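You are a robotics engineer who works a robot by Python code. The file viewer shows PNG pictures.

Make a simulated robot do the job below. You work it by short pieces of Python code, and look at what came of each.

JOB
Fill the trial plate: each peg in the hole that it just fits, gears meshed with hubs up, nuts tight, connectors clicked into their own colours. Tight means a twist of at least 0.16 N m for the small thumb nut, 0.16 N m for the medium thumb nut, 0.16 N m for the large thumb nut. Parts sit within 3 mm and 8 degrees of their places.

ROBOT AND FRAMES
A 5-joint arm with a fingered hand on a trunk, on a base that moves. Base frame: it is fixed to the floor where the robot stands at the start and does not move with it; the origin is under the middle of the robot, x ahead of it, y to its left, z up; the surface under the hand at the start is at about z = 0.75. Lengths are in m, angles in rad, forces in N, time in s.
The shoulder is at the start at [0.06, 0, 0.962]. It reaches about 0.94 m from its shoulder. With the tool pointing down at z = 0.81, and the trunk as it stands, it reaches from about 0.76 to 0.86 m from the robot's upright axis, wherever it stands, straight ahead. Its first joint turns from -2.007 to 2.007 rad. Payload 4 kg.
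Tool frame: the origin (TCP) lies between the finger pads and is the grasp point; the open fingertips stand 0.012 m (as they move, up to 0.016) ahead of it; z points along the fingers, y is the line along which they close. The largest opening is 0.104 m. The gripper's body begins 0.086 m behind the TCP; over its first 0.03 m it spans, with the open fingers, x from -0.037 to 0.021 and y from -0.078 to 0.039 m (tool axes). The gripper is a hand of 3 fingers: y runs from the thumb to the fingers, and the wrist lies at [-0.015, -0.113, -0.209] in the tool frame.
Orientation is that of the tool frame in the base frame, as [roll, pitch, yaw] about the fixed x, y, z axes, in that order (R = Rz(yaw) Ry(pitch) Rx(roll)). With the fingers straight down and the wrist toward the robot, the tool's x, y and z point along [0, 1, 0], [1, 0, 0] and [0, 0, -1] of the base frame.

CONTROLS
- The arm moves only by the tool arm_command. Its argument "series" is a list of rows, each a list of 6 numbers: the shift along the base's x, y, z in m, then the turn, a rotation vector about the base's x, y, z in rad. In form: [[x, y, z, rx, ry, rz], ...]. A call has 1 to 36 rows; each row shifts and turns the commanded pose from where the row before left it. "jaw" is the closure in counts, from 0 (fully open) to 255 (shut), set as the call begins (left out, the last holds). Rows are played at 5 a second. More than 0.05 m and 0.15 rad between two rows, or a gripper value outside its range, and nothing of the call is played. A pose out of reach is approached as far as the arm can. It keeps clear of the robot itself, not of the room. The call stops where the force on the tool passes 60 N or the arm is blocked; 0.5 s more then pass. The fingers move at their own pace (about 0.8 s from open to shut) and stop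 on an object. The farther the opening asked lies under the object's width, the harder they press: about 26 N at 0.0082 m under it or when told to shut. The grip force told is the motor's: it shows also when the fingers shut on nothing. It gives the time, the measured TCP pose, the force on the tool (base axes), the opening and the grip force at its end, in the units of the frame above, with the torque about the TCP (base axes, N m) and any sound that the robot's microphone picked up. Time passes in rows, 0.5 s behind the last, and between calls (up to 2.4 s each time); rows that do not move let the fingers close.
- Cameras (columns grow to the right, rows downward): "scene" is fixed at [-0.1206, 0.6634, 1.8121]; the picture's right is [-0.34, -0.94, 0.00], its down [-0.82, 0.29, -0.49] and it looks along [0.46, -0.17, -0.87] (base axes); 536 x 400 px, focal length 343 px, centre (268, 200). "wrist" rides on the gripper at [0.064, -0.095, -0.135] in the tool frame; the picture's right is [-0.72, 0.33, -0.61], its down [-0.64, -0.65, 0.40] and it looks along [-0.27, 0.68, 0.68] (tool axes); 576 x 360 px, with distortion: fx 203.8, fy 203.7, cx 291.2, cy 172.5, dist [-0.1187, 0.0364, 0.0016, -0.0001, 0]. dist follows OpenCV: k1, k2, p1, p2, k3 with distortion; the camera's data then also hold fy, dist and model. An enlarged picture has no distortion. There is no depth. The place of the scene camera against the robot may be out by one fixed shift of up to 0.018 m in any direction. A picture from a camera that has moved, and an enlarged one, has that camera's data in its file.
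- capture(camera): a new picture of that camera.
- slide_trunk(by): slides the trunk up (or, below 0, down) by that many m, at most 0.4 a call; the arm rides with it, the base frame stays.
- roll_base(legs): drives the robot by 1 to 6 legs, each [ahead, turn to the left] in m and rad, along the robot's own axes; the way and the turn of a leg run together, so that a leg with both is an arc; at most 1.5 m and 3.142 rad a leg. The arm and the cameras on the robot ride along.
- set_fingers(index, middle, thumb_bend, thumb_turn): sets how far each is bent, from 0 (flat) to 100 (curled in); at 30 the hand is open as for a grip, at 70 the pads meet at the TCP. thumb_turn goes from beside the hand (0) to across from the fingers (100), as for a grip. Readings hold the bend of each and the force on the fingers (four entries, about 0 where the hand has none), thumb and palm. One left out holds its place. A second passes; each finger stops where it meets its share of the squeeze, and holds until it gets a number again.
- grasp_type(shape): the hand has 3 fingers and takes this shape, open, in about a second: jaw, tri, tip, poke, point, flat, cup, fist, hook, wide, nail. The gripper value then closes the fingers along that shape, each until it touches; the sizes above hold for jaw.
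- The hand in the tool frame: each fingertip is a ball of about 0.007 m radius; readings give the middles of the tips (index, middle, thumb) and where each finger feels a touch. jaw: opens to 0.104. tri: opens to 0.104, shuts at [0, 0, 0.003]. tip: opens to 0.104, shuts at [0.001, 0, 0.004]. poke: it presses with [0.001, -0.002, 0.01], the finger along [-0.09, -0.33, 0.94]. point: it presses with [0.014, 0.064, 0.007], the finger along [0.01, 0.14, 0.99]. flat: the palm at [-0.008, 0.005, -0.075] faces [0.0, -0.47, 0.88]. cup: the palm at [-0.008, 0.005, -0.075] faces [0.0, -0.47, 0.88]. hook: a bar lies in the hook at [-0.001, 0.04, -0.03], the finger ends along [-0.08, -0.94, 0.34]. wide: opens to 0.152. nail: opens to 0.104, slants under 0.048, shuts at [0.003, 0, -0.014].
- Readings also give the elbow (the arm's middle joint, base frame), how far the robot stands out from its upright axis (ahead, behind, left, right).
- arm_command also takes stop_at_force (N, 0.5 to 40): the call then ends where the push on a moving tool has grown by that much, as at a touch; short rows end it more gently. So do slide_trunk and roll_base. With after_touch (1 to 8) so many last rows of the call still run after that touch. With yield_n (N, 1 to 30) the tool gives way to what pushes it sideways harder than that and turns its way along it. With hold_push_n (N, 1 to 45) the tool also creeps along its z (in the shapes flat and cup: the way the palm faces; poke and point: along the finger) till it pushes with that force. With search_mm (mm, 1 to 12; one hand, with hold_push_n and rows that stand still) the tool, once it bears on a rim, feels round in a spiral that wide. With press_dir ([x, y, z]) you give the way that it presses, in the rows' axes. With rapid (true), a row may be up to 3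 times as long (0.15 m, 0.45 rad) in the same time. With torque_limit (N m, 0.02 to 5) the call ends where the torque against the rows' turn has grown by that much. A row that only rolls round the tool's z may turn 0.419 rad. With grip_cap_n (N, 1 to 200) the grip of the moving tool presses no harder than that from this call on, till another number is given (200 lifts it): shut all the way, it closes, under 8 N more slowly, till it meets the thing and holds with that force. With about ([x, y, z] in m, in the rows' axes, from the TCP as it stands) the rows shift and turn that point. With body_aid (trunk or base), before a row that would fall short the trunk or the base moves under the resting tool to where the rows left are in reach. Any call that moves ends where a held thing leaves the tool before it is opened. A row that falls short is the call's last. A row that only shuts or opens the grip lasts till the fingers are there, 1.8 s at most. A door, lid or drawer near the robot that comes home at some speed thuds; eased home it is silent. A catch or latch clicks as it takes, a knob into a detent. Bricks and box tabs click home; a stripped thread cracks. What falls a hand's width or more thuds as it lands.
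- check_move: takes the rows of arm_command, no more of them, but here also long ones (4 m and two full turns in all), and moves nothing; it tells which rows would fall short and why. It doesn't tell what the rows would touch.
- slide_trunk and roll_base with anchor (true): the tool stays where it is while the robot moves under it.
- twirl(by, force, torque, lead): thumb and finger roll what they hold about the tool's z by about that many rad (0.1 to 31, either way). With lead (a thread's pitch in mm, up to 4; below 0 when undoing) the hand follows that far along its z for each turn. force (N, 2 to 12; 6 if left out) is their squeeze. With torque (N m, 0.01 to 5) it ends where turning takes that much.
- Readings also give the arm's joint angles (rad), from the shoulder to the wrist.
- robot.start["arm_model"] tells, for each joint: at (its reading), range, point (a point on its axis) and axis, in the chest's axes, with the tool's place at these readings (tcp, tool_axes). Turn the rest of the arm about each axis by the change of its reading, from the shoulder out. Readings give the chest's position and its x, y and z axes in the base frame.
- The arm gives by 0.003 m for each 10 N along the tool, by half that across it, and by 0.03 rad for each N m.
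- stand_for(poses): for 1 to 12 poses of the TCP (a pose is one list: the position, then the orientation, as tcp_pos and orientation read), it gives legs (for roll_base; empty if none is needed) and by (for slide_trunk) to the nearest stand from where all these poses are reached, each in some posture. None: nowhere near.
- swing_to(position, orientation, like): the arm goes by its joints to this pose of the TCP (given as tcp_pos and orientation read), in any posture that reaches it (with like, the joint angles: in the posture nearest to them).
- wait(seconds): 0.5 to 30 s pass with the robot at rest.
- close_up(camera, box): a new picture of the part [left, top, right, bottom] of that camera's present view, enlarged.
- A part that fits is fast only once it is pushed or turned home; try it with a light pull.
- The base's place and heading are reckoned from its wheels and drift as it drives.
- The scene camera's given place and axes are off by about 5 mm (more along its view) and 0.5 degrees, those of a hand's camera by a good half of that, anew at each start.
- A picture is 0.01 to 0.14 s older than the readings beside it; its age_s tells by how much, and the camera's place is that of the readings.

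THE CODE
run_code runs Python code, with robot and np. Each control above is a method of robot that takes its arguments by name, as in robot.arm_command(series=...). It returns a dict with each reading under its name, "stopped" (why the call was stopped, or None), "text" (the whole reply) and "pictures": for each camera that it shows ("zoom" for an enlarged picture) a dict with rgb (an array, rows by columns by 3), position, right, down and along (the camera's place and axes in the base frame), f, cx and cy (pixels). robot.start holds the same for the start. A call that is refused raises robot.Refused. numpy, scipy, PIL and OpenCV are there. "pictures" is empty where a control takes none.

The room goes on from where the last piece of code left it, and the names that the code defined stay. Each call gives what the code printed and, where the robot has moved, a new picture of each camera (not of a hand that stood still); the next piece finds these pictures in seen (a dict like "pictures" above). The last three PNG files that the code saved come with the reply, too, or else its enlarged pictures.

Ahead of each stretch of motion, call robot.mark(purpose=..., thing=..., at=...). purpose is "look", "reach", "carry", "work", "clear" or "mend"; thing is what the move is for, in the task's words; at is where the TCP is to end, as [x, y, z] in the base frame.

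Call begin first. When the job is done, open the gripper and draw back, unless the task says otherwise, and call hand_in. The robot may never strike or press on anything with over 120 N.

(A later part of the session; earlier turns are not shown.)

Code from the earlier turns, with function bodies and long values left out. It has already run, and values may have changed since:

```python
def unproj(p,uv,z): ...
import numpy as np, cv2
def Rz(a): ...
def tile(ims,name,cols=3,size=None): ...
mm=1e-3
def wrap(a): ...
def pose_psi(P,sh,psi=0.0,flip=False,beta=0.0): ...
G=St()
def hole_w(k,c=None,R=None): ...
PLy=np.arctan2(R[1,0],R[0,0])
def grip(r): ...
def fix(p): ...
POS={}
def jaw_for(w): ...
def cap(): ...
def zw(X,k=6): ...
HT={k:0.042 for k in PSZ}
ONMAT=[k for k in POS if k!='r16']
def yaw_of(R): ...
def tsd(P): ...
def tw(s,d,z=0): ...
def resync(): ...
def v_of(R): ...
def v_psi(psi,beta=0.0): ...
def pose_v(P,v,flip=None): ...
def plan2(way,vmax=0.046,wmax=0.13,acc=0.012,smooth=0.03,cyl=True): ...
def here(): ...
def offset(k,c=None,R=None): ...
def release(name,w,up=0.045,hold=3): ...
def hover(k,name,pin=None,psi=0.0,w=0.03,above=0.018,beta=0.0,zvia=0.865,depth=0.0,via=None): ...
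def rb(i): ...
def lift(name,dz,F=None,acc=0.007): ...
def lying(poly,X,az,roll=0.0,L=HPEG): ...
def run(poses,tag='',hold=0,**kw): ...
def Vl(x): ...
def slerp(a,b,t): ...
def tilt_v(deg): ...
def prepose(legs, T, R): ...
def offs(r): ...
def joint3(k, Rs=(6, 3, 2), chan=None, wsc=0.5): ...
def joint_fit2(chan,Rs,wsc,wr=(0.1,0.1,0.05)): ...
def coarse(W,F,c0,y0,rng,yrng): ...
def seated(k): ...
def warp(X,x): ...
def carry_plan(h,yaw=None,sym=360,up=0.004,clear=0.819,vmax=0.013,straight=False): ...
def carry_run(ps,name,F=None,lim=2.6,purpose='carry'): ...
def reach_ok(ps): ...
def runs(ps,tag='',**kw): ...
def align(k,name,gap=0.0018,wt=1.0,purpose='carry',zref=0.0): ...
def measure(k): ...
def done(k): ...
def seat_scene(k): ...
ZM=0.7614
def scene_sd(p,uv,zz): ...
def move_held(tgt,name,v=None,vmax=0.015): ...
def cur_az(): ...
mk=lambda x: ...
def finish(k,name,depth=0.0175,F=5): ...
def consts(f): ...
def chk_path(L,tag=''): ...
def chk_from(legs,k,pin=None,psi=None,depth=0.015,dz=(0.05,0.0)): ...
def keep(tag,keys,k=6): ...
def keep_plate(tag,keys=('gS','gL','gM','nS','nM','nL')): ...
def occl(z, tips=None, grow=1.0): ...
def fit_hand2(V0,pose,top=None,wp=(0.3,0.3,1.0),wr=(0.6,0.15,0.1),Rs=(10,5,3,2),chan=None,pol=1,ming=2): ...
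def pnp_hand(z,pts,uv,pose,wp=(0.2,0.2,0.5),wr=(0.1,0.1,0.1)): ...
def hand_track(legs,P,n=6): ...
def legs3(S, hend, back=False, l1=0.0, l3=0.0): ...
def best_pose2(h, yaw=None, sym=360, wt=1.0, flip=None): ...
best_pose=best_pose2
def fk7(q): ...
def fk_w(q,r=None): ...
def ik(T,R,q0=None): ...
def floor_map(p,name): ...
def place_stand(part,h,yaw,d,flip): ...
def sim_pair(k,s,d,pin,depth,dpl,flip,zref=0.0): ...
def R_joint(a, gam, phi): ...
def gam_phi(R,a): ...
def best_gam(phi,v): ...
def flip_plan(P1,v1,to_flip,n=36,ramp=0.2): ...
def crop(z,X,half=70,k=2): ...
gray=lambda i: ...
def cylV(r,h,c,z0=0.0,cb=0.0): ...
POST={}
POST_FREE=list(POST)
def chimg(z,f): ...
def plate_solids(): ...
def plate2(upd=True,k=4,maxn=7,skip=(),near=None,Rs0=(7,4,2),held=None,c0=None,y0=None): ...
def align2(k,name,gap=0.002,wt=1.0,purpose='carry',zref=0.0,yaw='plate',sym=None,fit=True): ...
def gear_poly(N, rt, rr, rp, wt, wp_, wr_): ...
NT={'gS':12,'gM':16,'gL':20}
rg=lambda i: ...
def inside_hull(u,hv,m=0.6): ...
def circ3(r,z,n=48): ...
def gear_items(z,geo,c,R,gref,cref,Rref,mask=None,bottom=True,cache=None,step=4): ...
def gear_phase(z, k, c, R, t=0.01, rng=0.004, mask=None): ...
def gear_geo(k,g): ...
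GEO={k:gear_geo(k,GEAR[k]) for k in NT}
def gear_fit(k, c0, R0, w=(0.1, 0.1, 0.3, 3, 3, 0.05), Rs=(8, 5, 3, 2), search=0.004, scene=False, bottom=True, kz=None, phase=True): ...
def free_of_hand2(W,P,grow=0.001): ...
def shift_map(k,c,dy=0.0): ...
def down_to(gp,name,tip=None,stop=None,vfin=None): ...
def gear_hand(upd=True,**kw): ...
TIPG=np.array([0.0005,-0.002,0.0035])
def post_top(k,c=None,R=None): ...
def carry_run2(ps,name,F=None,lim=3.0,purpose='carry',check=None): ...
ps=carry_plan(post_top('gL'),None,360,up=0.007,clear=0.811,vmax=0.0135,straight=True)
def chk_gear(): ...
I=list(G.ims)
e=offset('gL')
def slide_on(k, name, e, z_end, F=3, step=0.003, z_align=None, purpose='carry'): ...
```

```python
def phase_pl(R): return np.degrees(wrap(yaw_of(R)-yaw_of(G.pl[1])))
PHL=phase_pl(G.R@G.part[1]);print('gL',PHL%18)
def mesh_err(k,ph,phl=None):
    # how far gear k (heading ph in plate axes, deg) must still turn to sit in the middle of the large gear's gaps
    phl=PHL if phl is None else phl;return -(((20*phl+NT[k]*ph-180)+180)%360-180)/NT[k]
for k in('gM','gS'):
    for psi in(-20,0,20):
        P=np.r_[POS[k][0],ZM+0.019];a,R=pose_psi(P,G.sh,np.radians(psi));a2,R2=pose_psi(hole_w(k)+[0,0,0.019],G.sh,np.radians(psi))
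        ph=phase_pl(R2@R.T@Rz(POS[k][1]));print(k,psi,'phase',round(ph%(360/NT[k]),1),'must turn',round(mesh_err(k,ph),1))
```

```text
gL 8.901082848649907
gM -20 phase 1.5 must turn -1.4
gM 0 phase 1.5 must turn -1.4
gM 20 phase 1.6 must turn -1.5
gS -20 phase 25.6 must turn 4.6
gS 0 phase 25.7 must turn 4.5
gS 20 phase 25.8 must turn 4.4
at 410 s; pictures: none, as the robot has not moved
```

```python
release('large gear',0.027,up=0.04,hold=2);ONMAT.remove('gL');POST_FREE.remove('gL');cap()
plate2();c,Rg=gear_fit('gL',hole_w('gL'),Rz(PLy),search=0.0012,scene=True,bottom=False);I=list(G.ims)
print('gL at',((c-hole_w('gL'))@G.pl[1]/mm).round(2));PHL=phase_pl(Rg);print('phase',PHL%18)
HT['gM']=0.022
hover('gM','medium gear',psi=0.0,w=0.029,above=0.026,zvia=0.84)
c,Rg=gear_fit('gM',np.r_[POS['gM'][0],ZM],Rz(POS['gM'][1]),search=0.005);print((c[:2]-POS['gM'][0])/mm)
G.zm=c[2];KK=keep('gMhover',['green','blue','nM','nS'])
tile(I+G.ims+KK,'a.png',3)
```

```text
plate2 shift [-1.17  0.98  0.96] tilt [ 0.07 -0.09] yaw 0.08 1829 2213 0.29 sd [0.02 0.02 0.02]
gL fit [-0.35 -0.14  0.25 -0.17 -0.06 -0.06] 571 643 0.16 sd [0.09 0.06 0.16 0.14 0.13 0.07] lean [-0.1  0.2] z 0.7751
gL at [ 0.45 -0.35  0.25]
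phase 7.938864516642103
psi 0.0 a 18.3 J1 70.2 wrist 0.532 21
gM fit [ 1.07  0.25 -0.87 -0.14 -0.17  0.01] 253 268 0.12 sd [0.11 0.08 0.21 0.15 0.16 0.09] lean [-0.2  0.1] z 0.7605
[ 2.8173 -0.2631]
at 417 s; pictures: scene, wrist, a.png
```

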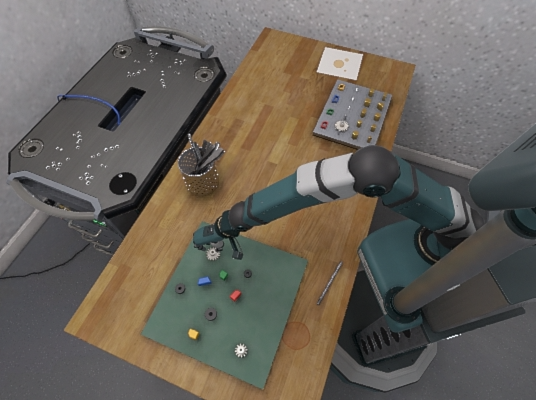

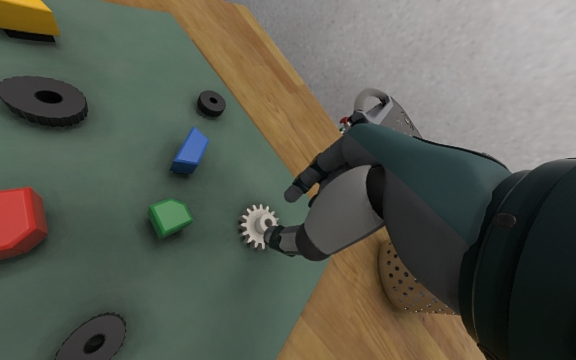

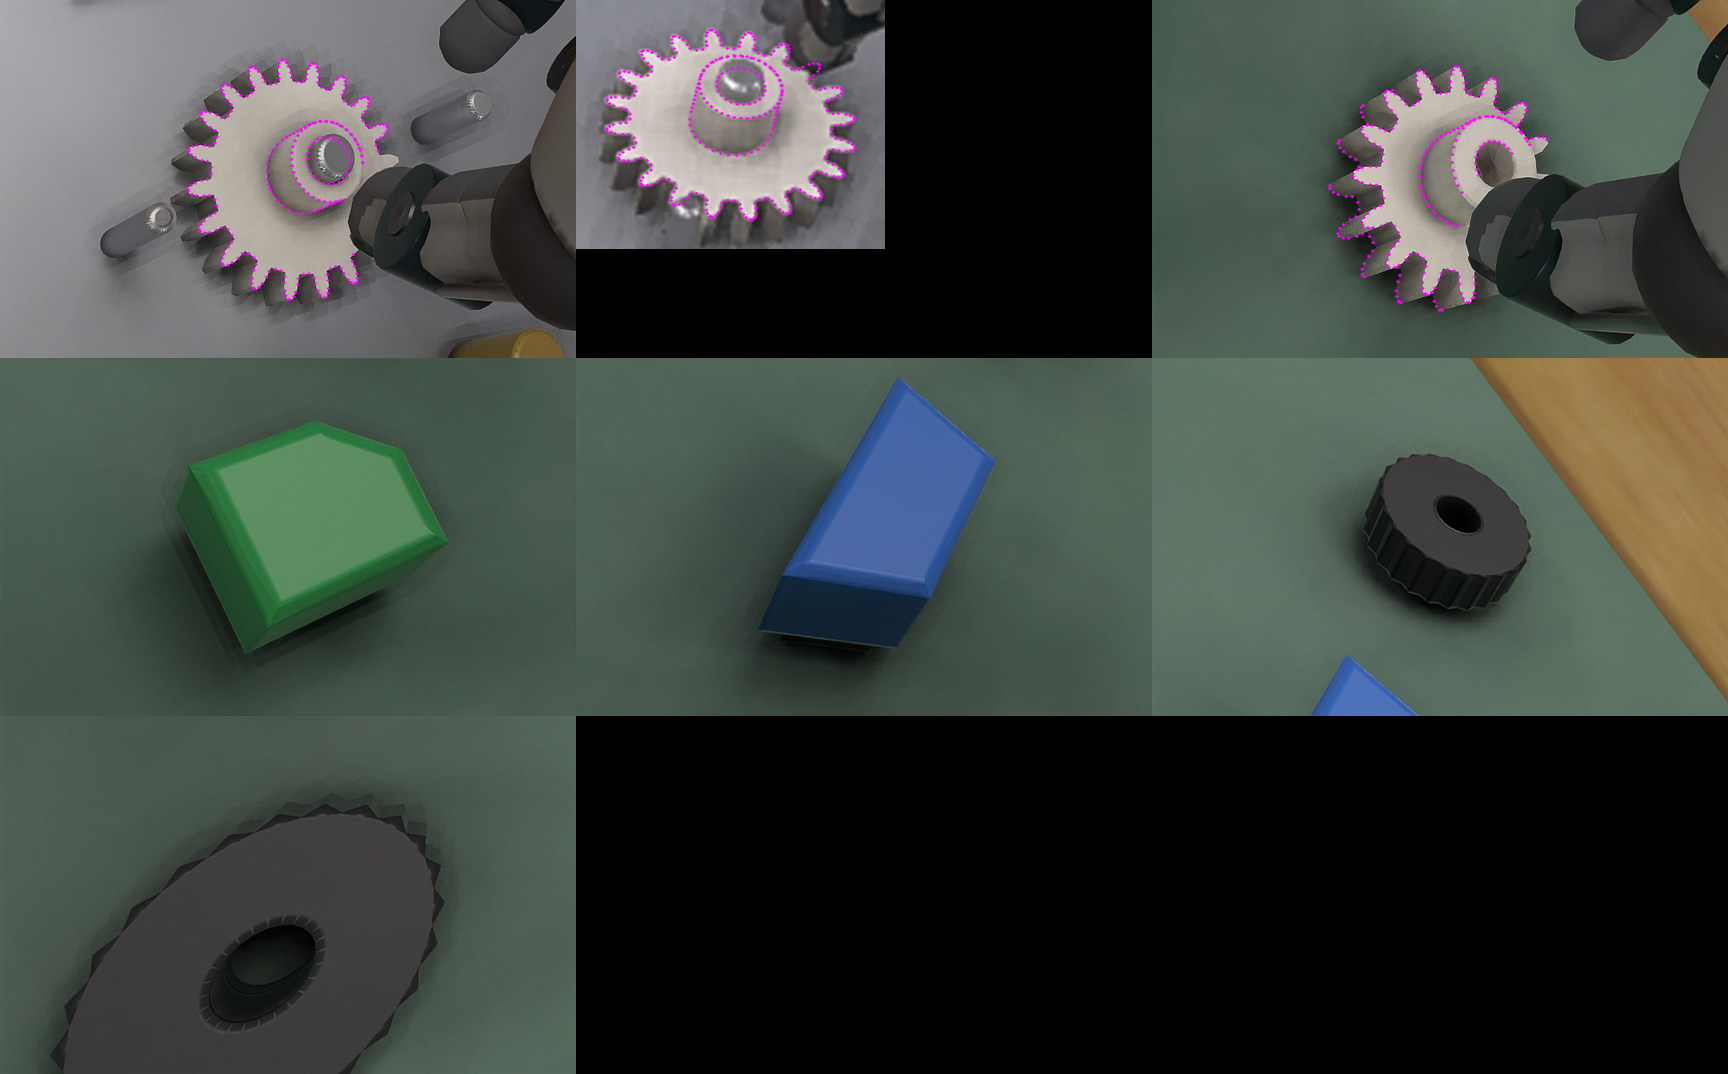

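```python
def grab_gear(k,name,c,Rg,dz=0.05):
    down_to(c+[0,0,0.022-0.0033],name,TIPG)
    r=run([],'close',hold=3,jaw=255,grip_cap_n=6);grip(r);cap()
    G.k=k;G.V0=np.vstack([GEO[k]['hub']]+GEO[k]['teeth']);G.part=(G.R.T@(c-G.T),G.R.T@Rg);gear_hand()
    o=G.part[0]+G.part[1]@[0,0,0.022]
    if len(offs(r))<2 or o[2]>np.array(r['fingertips'])[[0,2],2].mean()-0.0015 or abs(o[0]-0.0005)>0.0025: raise RuntimeError('poor hold %s'%(o/mm))
    lift(name,dz);print(offs(G.r));gear_hand()
grab_gear('gM','medium gear',c,Rg);I0=list(G.ims)
G.ims2=[];ps=carry_plan(post_top('gM'),None,360,up=0.007,clear=0.811,vmax=0.0145,straight=True)
print(np.array([tsd(P)[0] for P,_ in ps[::10]]).round(2).tolist())
carry_run2(ps,'medium gear',check=chk_gear)
plate2(held=G.V0,skip=('gM',));I=list(G.ims);gear_hand(scene=True,bottom=False);e=offset('gM')
print('must turn',mesh_err('gM',phase_pl(G.R@G.part[1])))
tile(I0+I[:3]+G.ims,'a.png',3)
```

```text
move [  2.   -0.8 -28.3]
w 0.0106 F 5.5 tips [[0.9, 11.8, 3.5], [-8.8, -3.1, -53.5], [-0.3, -16.3, 2.6]] touch [[-0.4, 8.0, 4.1], None, [0.2, -10.2, 3.3]] ff [5.9, 0.1, 0.1, 0.0, 6.1, 0.1] f [-0.08, 0.19, 0.1] tq [0.0, 0.03, 0.0]
gM fit [ 0.09 -0.09  0.89 -0.01  0.02  0.35] 181 202 0.13 sd [0.13 0.11 0.24 0.21 0.23 0.15] lean [-0.2  0.1] z 0.7614
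  o [ 0.55 -1.26 23.12] hub at tips [ 0.55 -1.25  4.12]
w 0.0121 F 6.4 tips [[0.9, 11.8, 3.5], [-8.7, -3.4, -57.8], [-0.3, -16.3, 2.6]] touch [[-0.1, 7.6, 4.5], None, [0.1, -10.1, 3.1]] ff [6.4, 0.1, 0.1, 0.0, 6.5, 0.1] f [0.1, 0.1, -0.1] tq [0.0, -0.01, 0.0]
[[-1.0, -4.2, 1.0], [0.4, 6.2, 0.5]]
gM fit [ 0.7   0.05  0.03 -0.59 -0.15  0.12] 175 200 0.11 sd [0.13 0.1  0.22 0.2  0.22 0.15] lean [-0.2  0.8] z 0.8117
  o [ 0.42 -1.63 23.09] hub at tips [ 0.54 -1.46  4.1 ]
heading error 0.0 -> 0.0, tilt 0.0
[[-0.24, 0.72], [-0.11, 0.68], [0.02, 0.64], [0.16, 0.6], [0.3, 0.55], [0.44, 0.51]]
55 rows
Traceback (most recent call last):
  File "code167", line 11, in <module>
    carry_run2(ps,'medium gear',check=chk_gear)
    ~~~~~~~~~~^^^^^^^^^^^^^^^^^^^^^^^^^^^^^^^^^
  File "code163", line 6, in carry_run2
    r=runs(ps[i*m:(i+1)*m],'carry',**({} if F is None else dict(jaw=255,grip_cap_n=F)));o_=offs(r);print(o_,r['finger forces'][0],r['grasp_force']);cap()
  File "code89", line 11, in runs
    if r['stopped']: raise RuntimeError(r['stopped'])
                     ^^^^^^^^^^^^^^^^^^^^^^^^^^^^^^^^
RuntimeError: stopped in row 4: the held thing left the tool; the commanded pose is now the measured one
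at 423 s; pictures: scene, wrist, 967_zoom.png, 970_zoom.png
```

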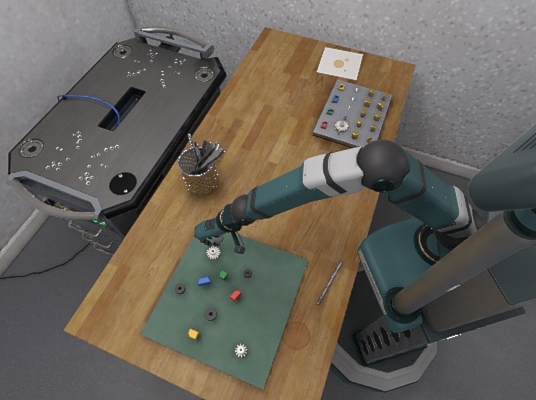

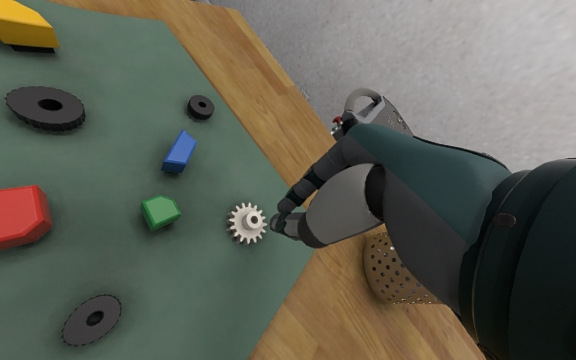

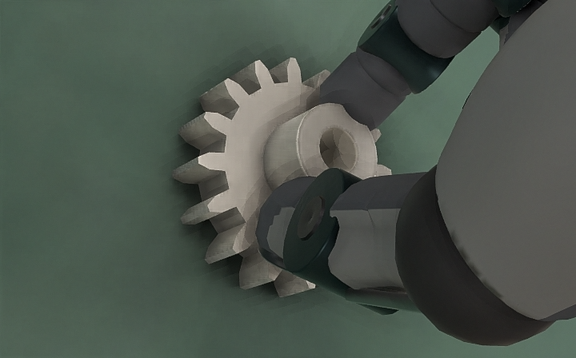

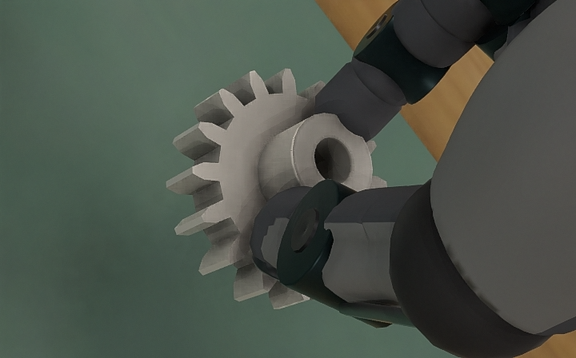

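```python
resync();cap()
c0=unproj(fix(G.W),np.array([[246.5,222.5]]),ZM+0.008)[0];c0[2]=ZM
c,Rg=gear_fit('gM',c0,np.eye(3),search=0.005);print((c[:2]-POS['gM'][0])/mm)
POS['gM']=[c[:2].copy(),yaw_of(Rg)]
P=np.r_[POS['gM'][0],ZM+0.019];a,R=pose_psi(P,G.sh,0.0);a2,R2=pose_psi(hole_w('gM')+[0,0,0.019],G.sh,0.0)
print('must turn',mesh_err('gM',phase_pl(R2@R.T@Rg)))
tile(G.ims,'a.png',1)
```

```text
gM fit [ 0.79  0.04 -0.75  0.04 -0.1  -0.05] 338 388 0.11 sd [0.09 0.07 0.19 0.12 0.12 0.07] lean [-0.1 -0. ] z 0.7607
[ 6.0996 -0.5402]
must turn 4.290499178329078
at 423 s; pictures: a.png
```

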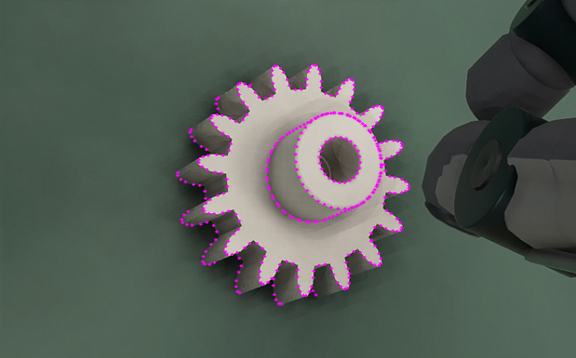

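```python
def down_touch(gp,name,tip,w,extra=0.0015,F=1.5,purpose='reach'):
    p0,v0=here();T=gp
    for _ in range(3): R=pose_v(T,v0);T=gp-R@tip
    T=T-(G.T-G.cmd[0]);way=[(p0,v0),(np.r_[T[:2],T[2]+max(0.014,0.55*(p0[2]-T[2]))],v0),(T+[0,0,0.004],v0)]
    robot.mark(purpose=purpose,thing=name,at=T.tolist());print('move',((T-p0)/mm).round(1))
    ps=plan2(way,smooth=0.008,acc=0.006,vmax=0.012)
    runs(ps,'down',jaw=jaw_for(w),grip_cap_n=200)
    pts=[T+[0,0,z] for z in np.linspace(0.004,-extra,5)[1:]]
    r=run([(P,pose_v(P,v0)) for P in pts],'touch',stop_at_force=F);print(r['stopped'] and r['stopped'][:40],'z vs plan',round((G.cmd[0][2]-T[2])/mm,1),r['contact_force']);return r
def grab_gear(k,name,c,Rg,dz=0.05,purpose='reach',F=3.5):
    down_touch(c+[0,0,0.022-0.0036],name,TIPG,0.026,purpose=purpose)
    r=run([],'close',hold=4,jaw=255,grip_cap_n=F);grip(r);cap()
    G.k=k;G.V0=np.vstack([GEO[k]['hub']]+GEO[k]['teeth']);G.part=(G.R.T@(c-G.T),G.R.T@Rg);gear_hand()
    o=G.part[0]+G.part[1]@[0,0,0.022];dep=np.array(r['fingertips'])[[0,2],2].mean()-o[2];print('depth',round(dep/mm,1))
    if len(offs(r))<2 or dep<0.0024 or abs(o[0]-0.0005)>0.0025: raise RuntimeError('poor hold %s'%(o/mm))
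    lift(name,dz);print(offs(G.r));gear_hand()
grab_gear('gM','medium gear',c,Rg,purpose='mend')
tile(G.ims,'a.png',1)
```

```text
move [ -1.6   7.1 -51.4]
stopped in row 4: the force on the tool  z vs plan 0.6 [0.8, 0.2, 0.7]
w 0.0215 F 3.6 tips [[-0.1, 17.2, 4.3], [-7.6, -3.5, -52.6], [-0.2, -17.9, 3.1]] touch [[1.2, 18.7, 12.3], None, [-0.8, -13.0, 4.0]] ff [3.6, 0.0, 0.0, 0.0, 4.0, 0.1] f [0.12, 0.02, 0.58] tq [0.01, -0.02, -0.02]
gM fit [-0.83 -0.76  2.   -0.98  0.18  0.  ] 178 201 0.18 sd [0.14 0.12 0.26 0.22 0.25 0.15] lean [0.1 0.9] z 0.7627
  o [ 0.12 -3.49 21.19] hub at tips [ 0.21 -3.23  2.19]
depth 4.5
w 0.0196 F 3.5 tips [[0.1, 13.2, 3.3], [-7.7, -4.2, -53.8], [-0.3, -15.1, 1.6]] touch [[0.0, 9.3, 3.4], None, [-0.3, -9.8, 2.1]] ff [1.9, 0.1, 0.0, 0.0, 1.9, 0.1] f [-0.3, -0.5, -0.1] tq [-0.01, 0.0, 0.04]
[[-0.1, -3.9, 0.1], [0.0, 5.3, 0.5]]
gM fit [ 2.04  2.11 -2.04  1.62 -1.21  2.58] 183 204 0.11 sd [0.13 0.11 0.24 0.21 0.23 0.15] lean [-1.2 -0.6] z 0.8092
  o [ 0.45  0.6  23.24] hub at tips [0.7  0.21 4.25]
at 429 s; pictures: scene, wrist, a.png
```

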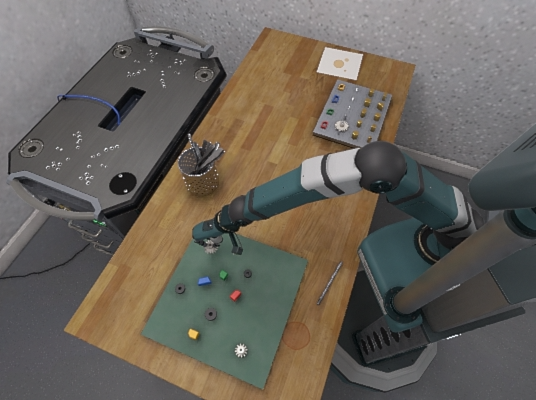

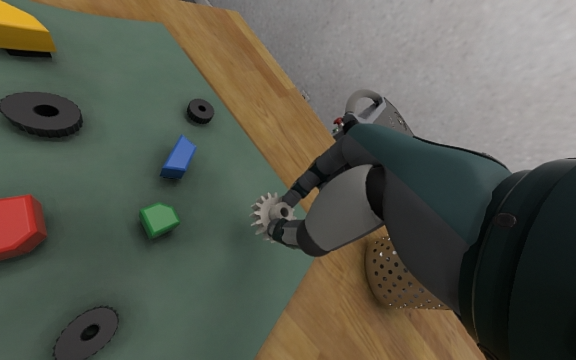

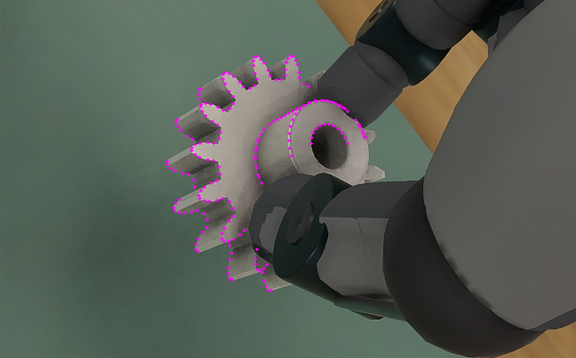

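```python
def seat_grip(name,zsurf,F=7,purpose='mend',extra=0.007):
    p0,v=here();foot=(G.T+G.R@G.part[0])[2];dz=foot-zsurf
    if dz>0.006:
        ps=plan2([(p0,v),(p0-[0,0,dz-0.003],v)],vmax=0.014,acc=0.005);robot.mark(purpose=purpose,thing=name,at=(p0-[0,0,dz]).tolist());runs(ps,'lower')
    else: robot.mark(purpose=purpose,thing=name,at=(p0-[0,0,dz]).tolist())
    p1=G.cmd[0];zt=p0[2]-dz-extra;pts=[np.r_[p1[:2],z] for z in np.linspace(p1[2],zt,int(np.ceil((p1[2]-zt)/0.0015))+1)[1:]]
    r=run([(P,pose_v(P,v)) for P in pts],'seat',stop_at_force=F);print(r['stopped'] and r['stopped'][:40],'pushed',round((p0[2]-dz-G.cmd[0][2])/mm,1));grip(r);cap();return r
def depth_now():
    o=G.part[0]+G.part[1]@[0,0,0.022];t=np.array(G.r['fingertips']);print('depth index/thumb',((t[[0,2],2]-o[2])/mm).round(1))
seat_grip('medium gear',ZM)
gear_hand();depth_now();tile(G.ims,'a.png',1)
```

```text
stopped in row 7: the force on the tool  pushed 1.9
w 0.0164 F 3.4 tips [[-0.2, 14.0, 4.1], [-7.7, -4.2, -53.8], [-1.3, -16.1, 3.0]] touch [[-0.5, 7.7, 4.5], None, [-1.3, -9.8, 1.2]] ff [2.5, 0.0, 0.0, 0.0, 3.1, 0.0] f [0.7, 0.3, 1.9] tq [-0.01, -0.04, 0.0]
gM fit [ 0.15 -0.24  0.78 -0.88  1.02  0.07] 185 212 0.14 sd [0.13 0.1  0.23 0.2  0.22 0.14] lean [-0.1  0.1] z 0.7618
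  o [ 0.11 -0.57 22.48] hub at tips [ 0.16 -0.57  3.48]
depth index/thumb [3.6 2.5]
at 432 s; pictures: scene, wrist, a.png
```

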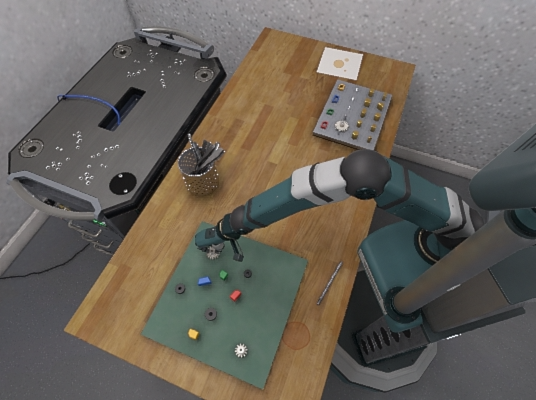

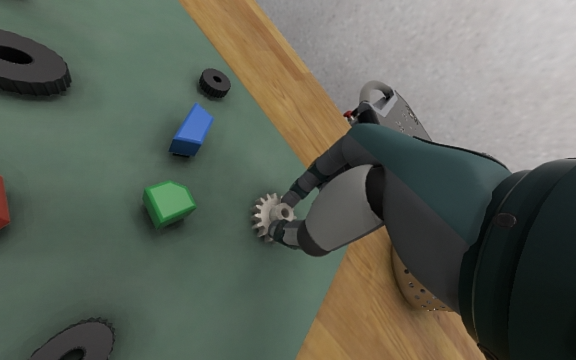

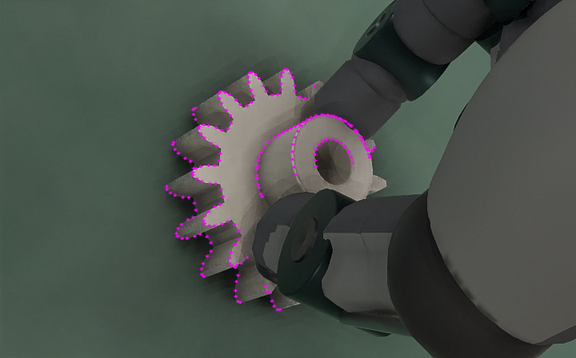

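```python
def carry_low(h,up,zlow,clear,s_rise,yaw=None,sym=360,vmax=0.012,lift0=None,d_max=0.66):
    T,R,e=best_pose(h+[0,0,up],yaw,sym);v=v_of(R);T=T-(G.T-G.cmd[0])*[1,1,0];p0,v0=here();dz=T[2]-h[2]-up
    a,b=tsd(p0)[0],tsd(T)[0];at=lambda s,z:tw(s,min(np.interp(s,[a[0],b[0]],[a[1],b[1]]),d_max if abs(s)<0.13 else 9),z+dz)
    way=[(p0,v0)];z1=zlow if lift0 is None else lift0[0]
    if p0[2]<z1+dz-0.003: way.append((np.r_[p0[:2],z1+dz],v0))
    ss=[] if lift0 is None else [(lift0[1],z1),(lift0[1]+0.08,zlow)]
    s0=ss[-1][0] if ss else a[0]
    ss+=[(s,zlow) for s in np.arange(s0+0.1,s_rise-0.14,0.1)]+[(s_rise-0.12,zlow),(s_rise,clear)]
    ss+=[(s,clear) for s in np.arange(s_rise+0.08,b[0]-0.04,0.08)]
    way+=[(at(s,z),v0+(v-v0)*(s-a[0])/(b[0]-a[0])) for s,z in ss]+[(np.r_[T[:2],max(clear+dz,T[2])],v)]
    if clear+dz>T[2]+0.001: way.append((T,v))
    ps=plan2(way,vmax=vmax,acc=0.003,wmax=0.05,smooth=0.02)
    print([(*tsd(P)[0].round(2).tolist(),round(P[2]-dz,3)) for P,_ in ps[::7]]);return ps
G.ims2=[];ps=carry_low(post_top('gM'),0.007,ZM+0.011,0.811,0.315)
carry_run2(ps,'medium gear',check=chk_gear)
plate2(held=G.V0,skip=('gM',));I=list(G.ims);gear_hand(scene=True,bottom=False);e=offset('gM');depth_now()
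print('must turn',mesh_err('gM',phase_pl(G.R@G.part[1])))
tile(I[:1]+G.ims,'a.png',3)
```

```text
heading error 0.0 -> 0.0, tilt 0.0
[(-0.24, 0.72, np.float64(0.764)), (-0.18, 0.7, np.float64(0.772)), (-0.1, 0.68, np.float64(0.772)), (-0.02, 0.65, np.float64(0.772)), (0.06, 0.62, np.float64(0.772)), (0.14, 0.6, np.float64(0.772)), (0.22, 0.58, np.float64(0.781)), (0.3, 0.55, np.float64(0.805)), (0.38, 0.52, np.float64(0.811)), (0.45, 0.5, np.float64(0.811))]
67 rows
[[0.6, -5.4, -0.5], [1.2, 5.9, -0.3]] 3.1 3.6
gM fit [ 1.25 -0.16 -0.73 -1.39  0.64  0.3 ] 145 167 0.14 sd [0.33 0.05 0.41 0.29 0.33 0.2 ] lean [0.6 1.7] z 0.7702
  o [-0.27 -0.42 23.21] hub at tips [0.06 0.   4.21]
[[0.0, -4.4, 0.1], [-0.1, 6.1, 0.7]] 2.8 3.4
plate2 shift [1.6  0.88 0.33] tilt [-0.11 -0.12] yaw -0.02 1476 1862 0.28 sd [0.01 0.01 0.03]
gM fit [ 1.39 -0.07 -0.5   0.45 -0.01  2.65] 318 436 0.33 sd [0.21 0.13 0.29 0.29 0.27 0.18] lean [1.3 0.6] z 0.8058
  o [ 0.07 -0.13 23.69] hub at tips [0.28 0.29 4.69]
bottom-hole [-0.52 -4.4  30.81] in plate axes [ 2.53 -3.7  30.8 ] heading -0.3 lean [0.8 1.3]
depth index/thumb [2.4 0.6]
must turn 1.6329913631651252
at 447 s; pictures: scene, wrist, a.png
```

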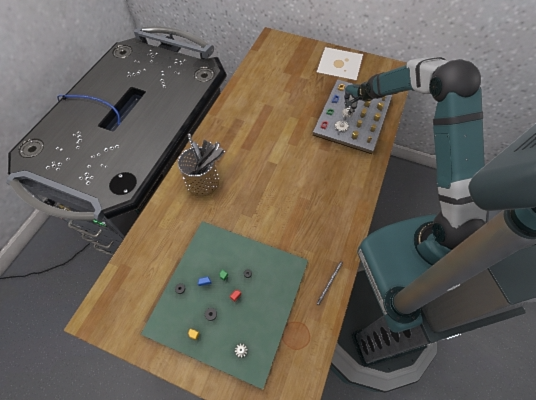

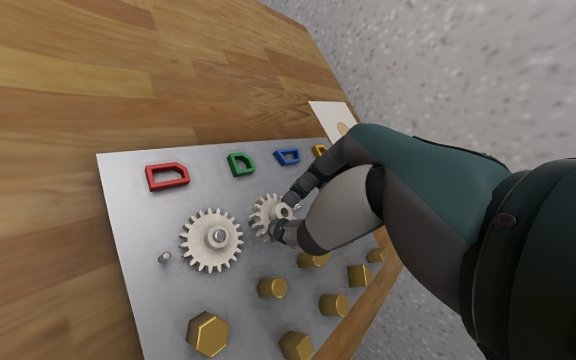

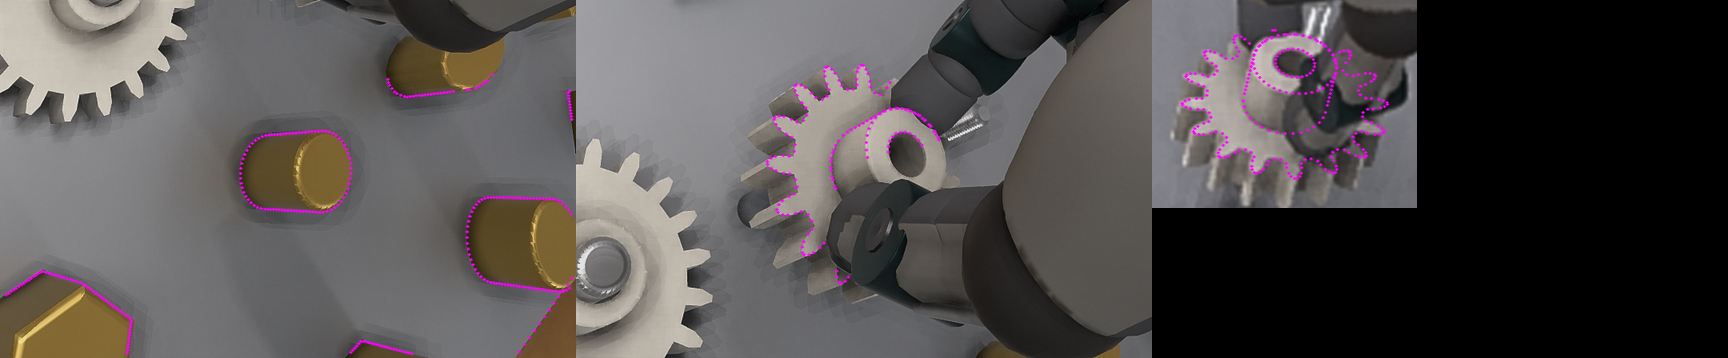

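```python
r=slide_on('gM','medium gear',e,0.0,F=2.5)
plate2(held=G.V0,skip=('gM',));gear_hand(scene=True,bottom=False,search=0.003);e=offset('gM')
print('must turn',mesh_err('gM',phase_pl(G.R@G.part[1])))
tile(G.ims+[zw(hole_w('gM')+G.pl[1]@[-0.02,0,0.012])['rgb']],'a.png',3)
```

```text
stopped in row 13: the force on the tool changed by as much  foot height 0.0
w 0.0162 F 3.7 tips [[-0.2, 14.0, 4.1], [-7.7, -4.2, -53.8], [0.0, -14.7, 2.3]] touch [[0.1, 8.9, 4.6], None, [0.1, -8.6, 2.6]] ff [3.2, 0.0, 0.1, 0.0, 2.6, 0.0] f [0.0, -2.4, -0.2] tq [-0.03, 0.01, -0.03]
plate2 shift [-0.4  -0.22  0.95] tilt [-0.03 -0.07] yaw 0.01 1421 1757 0.3 sd [0.01 0.01 0.02]
gM fit [ 0.85 -0.29 -0.09 -3.19 -0.68 -0.42] 150 454 0.65 sd [0.39 0.25 0.56 0.51 0.47 0.35] lean [0.6 3.7] z 0.7751
  o [ 0.29 -3.23 23.68] hub at tips [ 1.54 -3.11  4.72]
bottom-hole [-3.42  0.73 -0.55] in plate axes [-3.09 -1.65 -0.55] heading 8.5 lean [-1.9  3.3]
must turn -7.2140932126309
at 451 s; pictures: scene, wrist, a.png
```

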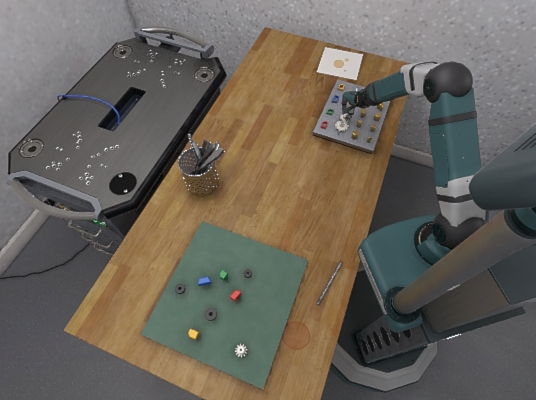

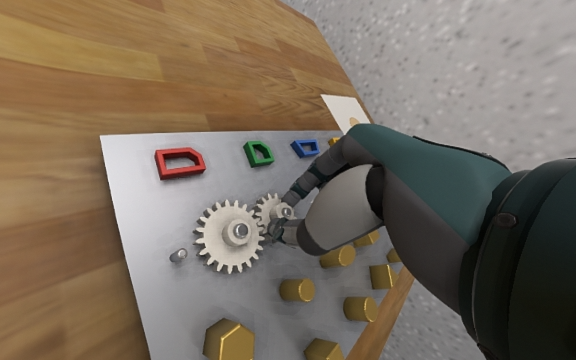

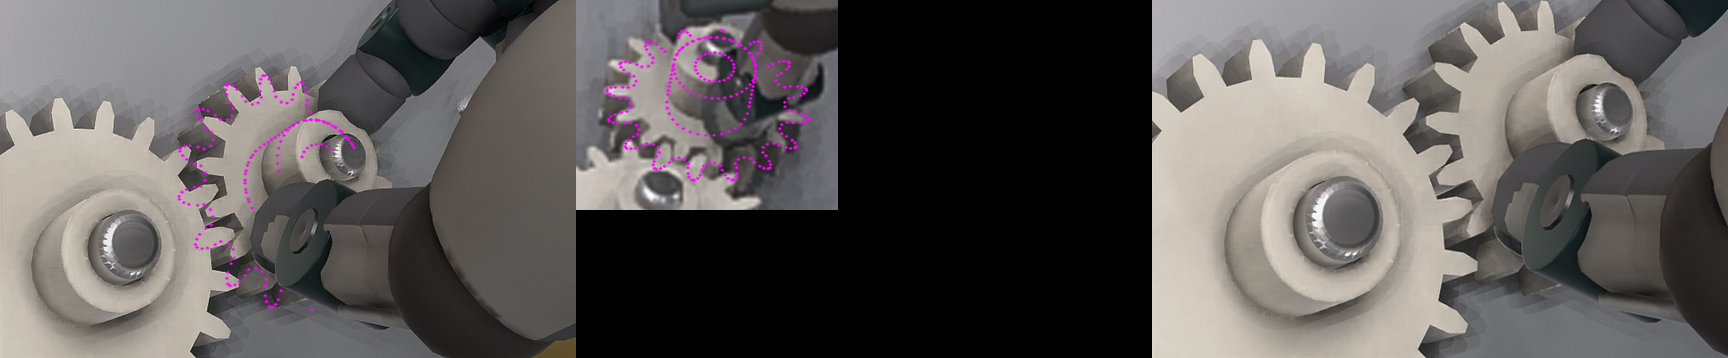

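```python
release('medium gear',0.027,up=0.042,hold=2);ONMAT.remove('gM');POST_FREE.remove('gM');cap()
plate2();I=[]
PH={}
for k in('gL','gM'):
    c,Rg=gear_fit(k,hole_w(k),Rz(PLy),search=0.0,scene=True,bottom=False);I+=list(G.ims)
    PH[k]=phase_pl(Rg);print(k,'at',((c-hole_w(k))@G.pl[1]/mm).round(2),'phase',PH[k]%(360/NT[k]))
PHL=PH['gL'];print('mesh error',mesh_err('gM',PH['gM']))
P=np.r_[POS['gS'][0],ZM+0.019];a,R=pose_psi(P,G.sh,0.0);a2,R2=pose_psi(hole_w('gS')+[0,0,0.019],G.sh,0.0)
print('gS must turn',mesh_err('gS',phase_pl(R2@R.T@Rz(POS['gS'][1]))))
tile(I,'a.png',4)
```

```text
plate2 shift [-0.19 -0.15  0.72] tilt [ 0.01 -0.05] yaw -0.09 1622 1992 0.25 sd [0.01 0.01 0.03]
gL fit [-0.03 -0.48  0.18 -0.13 -0.11  0.45] 643 727 0.21 sd [0.04 0.03 0.11 0.13 0.13 0.05] lean [-0.1  0.1] z 0.775
gL at [ 0.32 -0.39  0.18] phase 8.471762654636219
gM fit [ 0.11 -0.22  0.04 -0.11 -0.07  0.58] 504 553 0.21 sd [0.09 0.07 0.17 0.15 0.14 0.08] lean [-0.1  0.1] z 0.7748
gM at [ 0.25 -0.1   0.04] phase 0.017592027588023265
mesh error 0.6427046541167023
gS must turn 5.0253654792247175
at 453 s; pictures: scene, wrist
```

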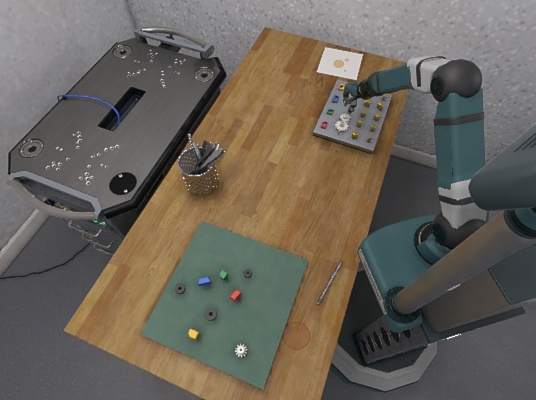

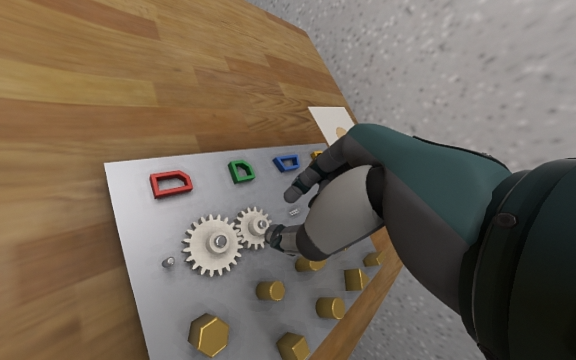

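```python
print(v_psi(0.0,np.radians(3)))
bsg=-np.sign(v_psi(0.0,np.radians(3))[1])
hover('gS','small gear',psi=0.0,beta=bsg*np.radians(3),w=0.027,above=0.026,zvia=0.84)
c,Rg=gear_fit('gS',np.r_[POS['gS'][0],ZM],Rz(POS['gS'][1]),search=0.005);print((c[:2]-POS['gS'][0])/mm,v_of(G.R))
G.zm=c[2];KK=keep('gShover',['red','yellow','nL'])
tile(G.ims+KK,'a.png',3)
```

```text
[ 0.     -0.0523  0.9986]
psi 0.0 a 46.0 J1 97.8 wrist 0.477 27
gS fit [ 0.66 -0.01 -0.32  0.06 -0.13 -1.39] 218 246 0.22 sd [0.07 0.14 0.25 0.17 0.17 0.13] lean [-0.1 -0.1] z 0.7611
[-0.5709 -2.4135] [ 0.0049 -0.0493  0.9988]
at 459 s; pictures: scene, wrist, a.png
```

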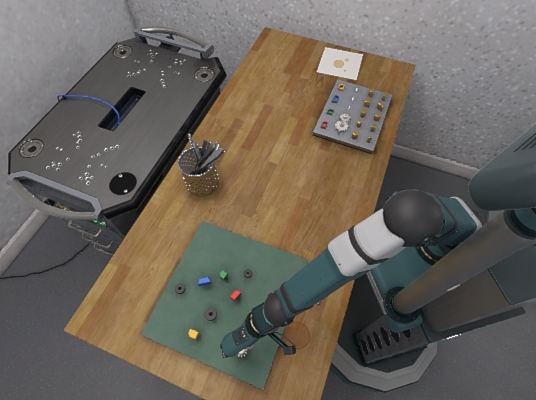

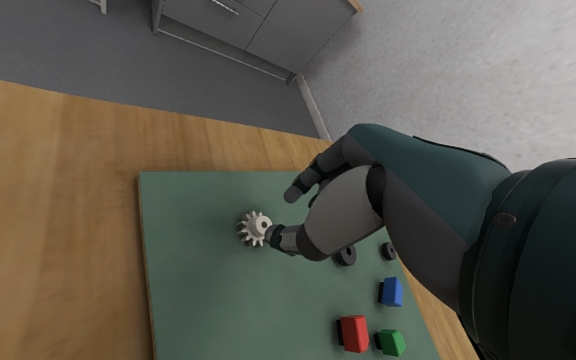

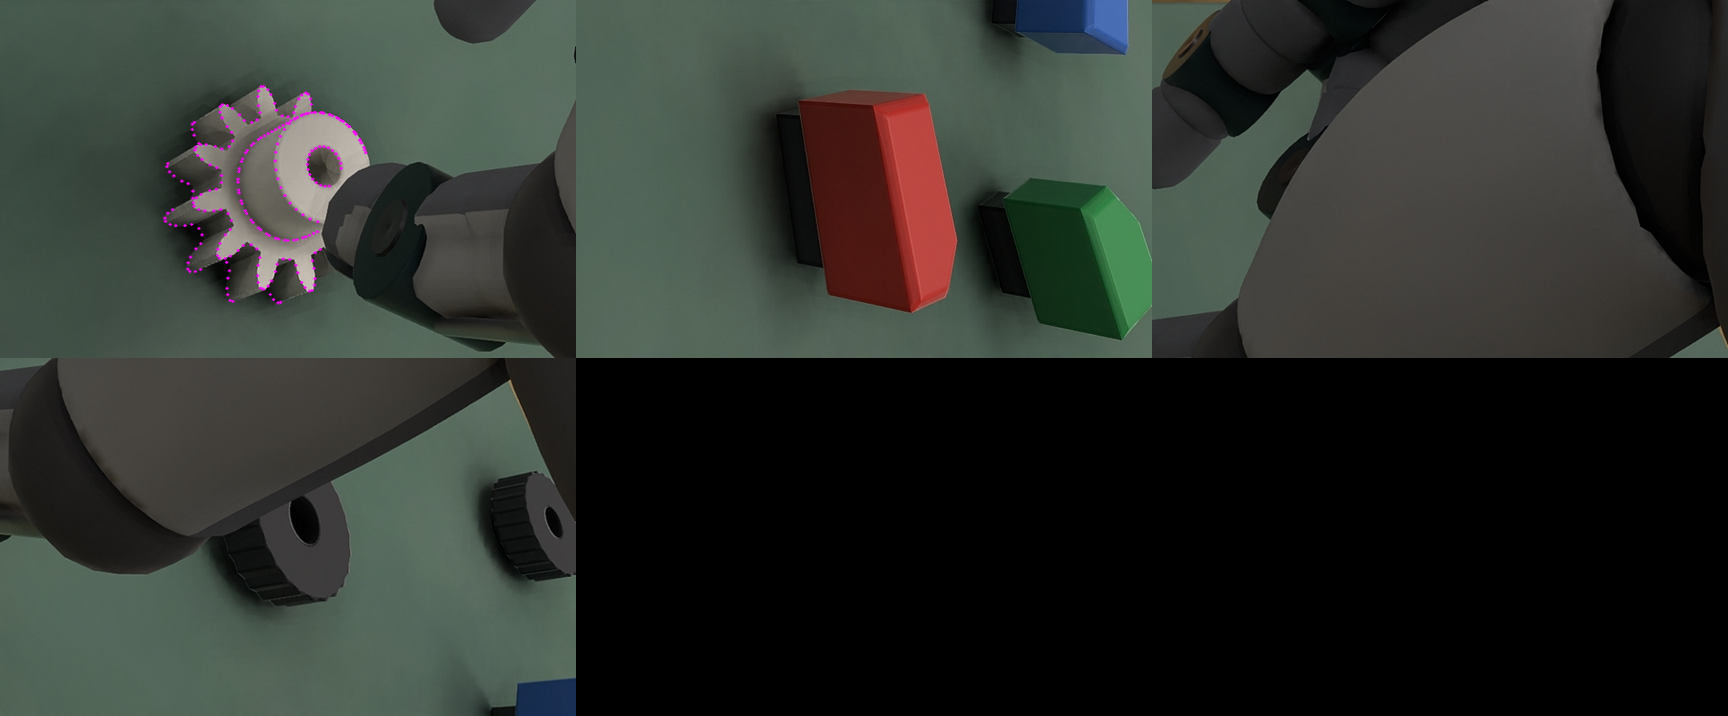

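```python
down_to(c+[0,0,0.022-0.0026],'small gear',TIPG)
r=run([],'close',hold=4,jaw=255,grip_cap_n=3.5);grip(r);cap()
k='gS';G.k=k;G.V0=np.vstack([GEO[k]['hub']]+GEO[k]['teeth']);G.part=(G.R.T@(c-G.T),G.R.T@Rg);gear_hand(search=0.0015)
def depth_now(h=0.022):
    v=-G.part[1][:,2];o=G.part[0]+G.part[1]@[0,0,h];t=np.array(G.r['fingertips']);d=((t[[0,2]]-o)@v/mm);print('depth index/thumb',d.round(1));return d
d=depth_now();I=list(G.ims)
if d.min()<3.0:
    seat_grip('small gear',(G.T+G.R@G.part[0])[2],F=6,purpose='reach');gear_hand(search=0.0015);depth_now();I+=G.ims
tile(I,'a.png',2)
```

```text
move [ -0.4  -2.8 -28. ]
w 0.0113 F 3.2 tips [[0.2, 12.0, 3.6], [-9.3, -3.7, -52.8], [0.5, -17.1, 2.9]] touch [[0.7, 7.9, 4.2], None, [0.0, -12.9, 6.0]] ff [4.6, 0.0, 0.1, 0.1, 4.8, 0.0] f [0.12, 0.06, 0.08] tq [0.01, -0.01, 0.0]
gS fit [0.17 2.13 0.38 0.61 0.14 6.94] 131 167 0.27 sd [0.09 0.23 0.3  0.26 0.25 0.23] lean [ 0.1 -0.7] z 0.7615
  o [ 0.94 -1.83 21.88] hub at tips [ 0.85 -1.14  2.89]
depth index/thumb [3.2 3.6]
at 462 s; pictures: scene, wrist, a.png
```

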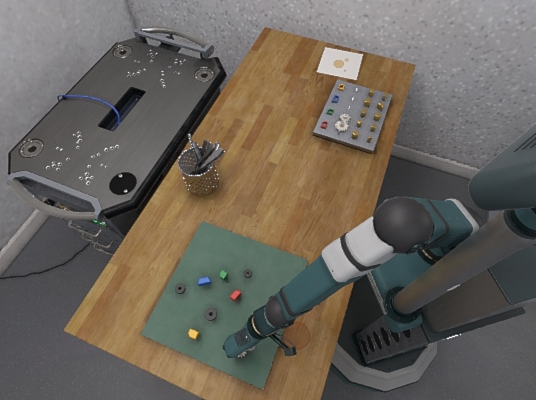

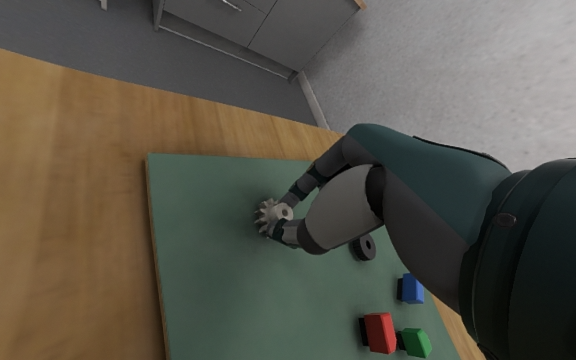

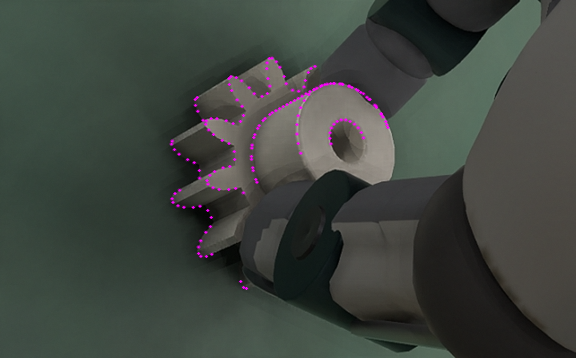

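```python
def carry_low(h,up,zlow,clear,s_rise,yaw=None,sym=360,vmax=0.012,lift0=None,d_max=0.66,rmin=0.435):
    T,R,e=best_pose(h+[0,0,up],yaw,sym);v=v_of(R);T=T-(G.T-G.cmd[0])*[1,1,0];p0,v0=here();dz=T[2]-h[2]-up
    a,b=tsd(p0)[0],tsd(T)[0];sh=tsd(G.sh)[0]
    def at(s,z):
        d=min(np.interp(s,[a[0],b[0]],[a[1],b[1]]),d_max if abs(s)<0.13 else 9)
        if abs(s-sh[0])<rmin: d=max(d,sh[1]+np.sqrt(rmin**2-(s-sh[0])**2))
        return tw(s,d,z+dz)
    way=[(p0,v0)];z1=zlow if lift0 is None else lift0[0]
    if p0[2]<z1+dz-0.003: way.append((np.r_[p0[:2],z1+dz],v0))
    ss=[] if lift0 is None else [(s,z1) for s in np.arange(a[0]+0.08,lift0[1]-0.04,0.08)]+[(lift0[1],z1),(lift0[1]+0.08,zlow)]
    s0=ss[-1][0] if ss else a[0]
    ss+=[(s,zlow) for s in np.arange(s0+0.08,s_rise-0.15,0.08)]+[(s_rise-0.12,zlow),(s_rise,clear)]
    ss+=[(s,clear) for s in np.arange(s_rise+0.08,b[0]-0.04,0.08)]
    way+=[(at(s,z),v0+(v-v0)*(s-a[0])/(b[0]-a[0])) for s,z in ss]+[(np.r_[T[:2],max(clear+dz,T[2])],v)]
    if clear+dz>T[2]+0.001: way.append((T,v))
    ps=plan2(way,vmax=vmax,acc=0.003,wmax=0.05,smooth=0.02)
    print([(*tsd(P)[0].round(2).tolist(),float(round(P[2]-dz,3))) for P,_ in ps[::7]]);return ps
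def chk_gear():
    o0=G.part[0].copy();gear_hand(bottom=False,phase=False,Rs=(14,8,4,2));d=depth_now()
    if d.min()<1.0: raise RuntimeError('sliding')
G.ims2=[];ps=carry_low(post_top('gS'),0.007,ZM+0.012,0.809,0.315,vmax=0.013)
carry_run2(ps,'small gear',check=chk_gear)
plate2(held=G.V0,skip=('gS',));I=list(G.ims);gear_hand(scene=True,bottom=False,phase=False,Rs=(14,8,4,2));e=offset('gS');depth_now()
print('must turn',mesh_err('gS',phase_pl(G.R@G.part[1])))
tile(I[:1]+G.ims,'a.png',3)
```

```text
heading error 0.0 -> 0.0, tilt 0.0
[(-0.47, 0.51, 0.765), (-0.4, 0.51, 0.773), (-0.31, 0.51, 0.773), (-0.21, 0.51, 0.773), (-0.13, 0.53, 0.773), (-0.04, 0.55, 0.773), (0.05, 0.54, 0.773), (0.14, 0.52, 0.773), (0.23, 0.5, 0.784), (0.32, 0.5, 0.809), (0.38, 0.49, 0.807)]
71 rows
[[0.3, -3.8, 0.3], [-0.7, 4.7, 2.3]] 4.6 3.5
gS fit [ 0.17  0.14 -0.14  0.21 -0.49  0.31] 109 130 0.22 sd [0.39 0.17 0.49 0.29 0.35 0.28] lean [-1.  -0.7] z 0.7722
  o [ 0.86 -1.53 22.04] hub at tips [ 0.84 -1.01  3.05]
depth index/thumb [3.2 3.3]
[[0.8, -3.8, -0.4], [0.5, 4.8, -0.2]] 4.8 3.6
plate2 shift [ 0.99 -0.48  0.52] tilt [0.18 0.05] yaw -0.03 1169 1360 0.29 sd [0.03 0.03 0.04]
gS fit [ 0.43  0.53 -0.52  0.39 -0.81 -2.26] 236 352 0.31 sd [0.31 0.15 0.39 0.3  0.34 0.28] lean [-1.4 -0.1] z 0.8057
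  o [ 1.44 -0.97 22.58] hub at tips [ 1.31 -0.72  3.58]
bottom-hole [ 0.16  1.42 30.01] in plate axes [-0.88  1.24 30.  ] heading -4.9 lean [-1.1 -0.9]
depth index/thumb [2.8 3.1]
must turn 5.753166778407642
at 477 s; pictures: scene, wrist, a.png
```

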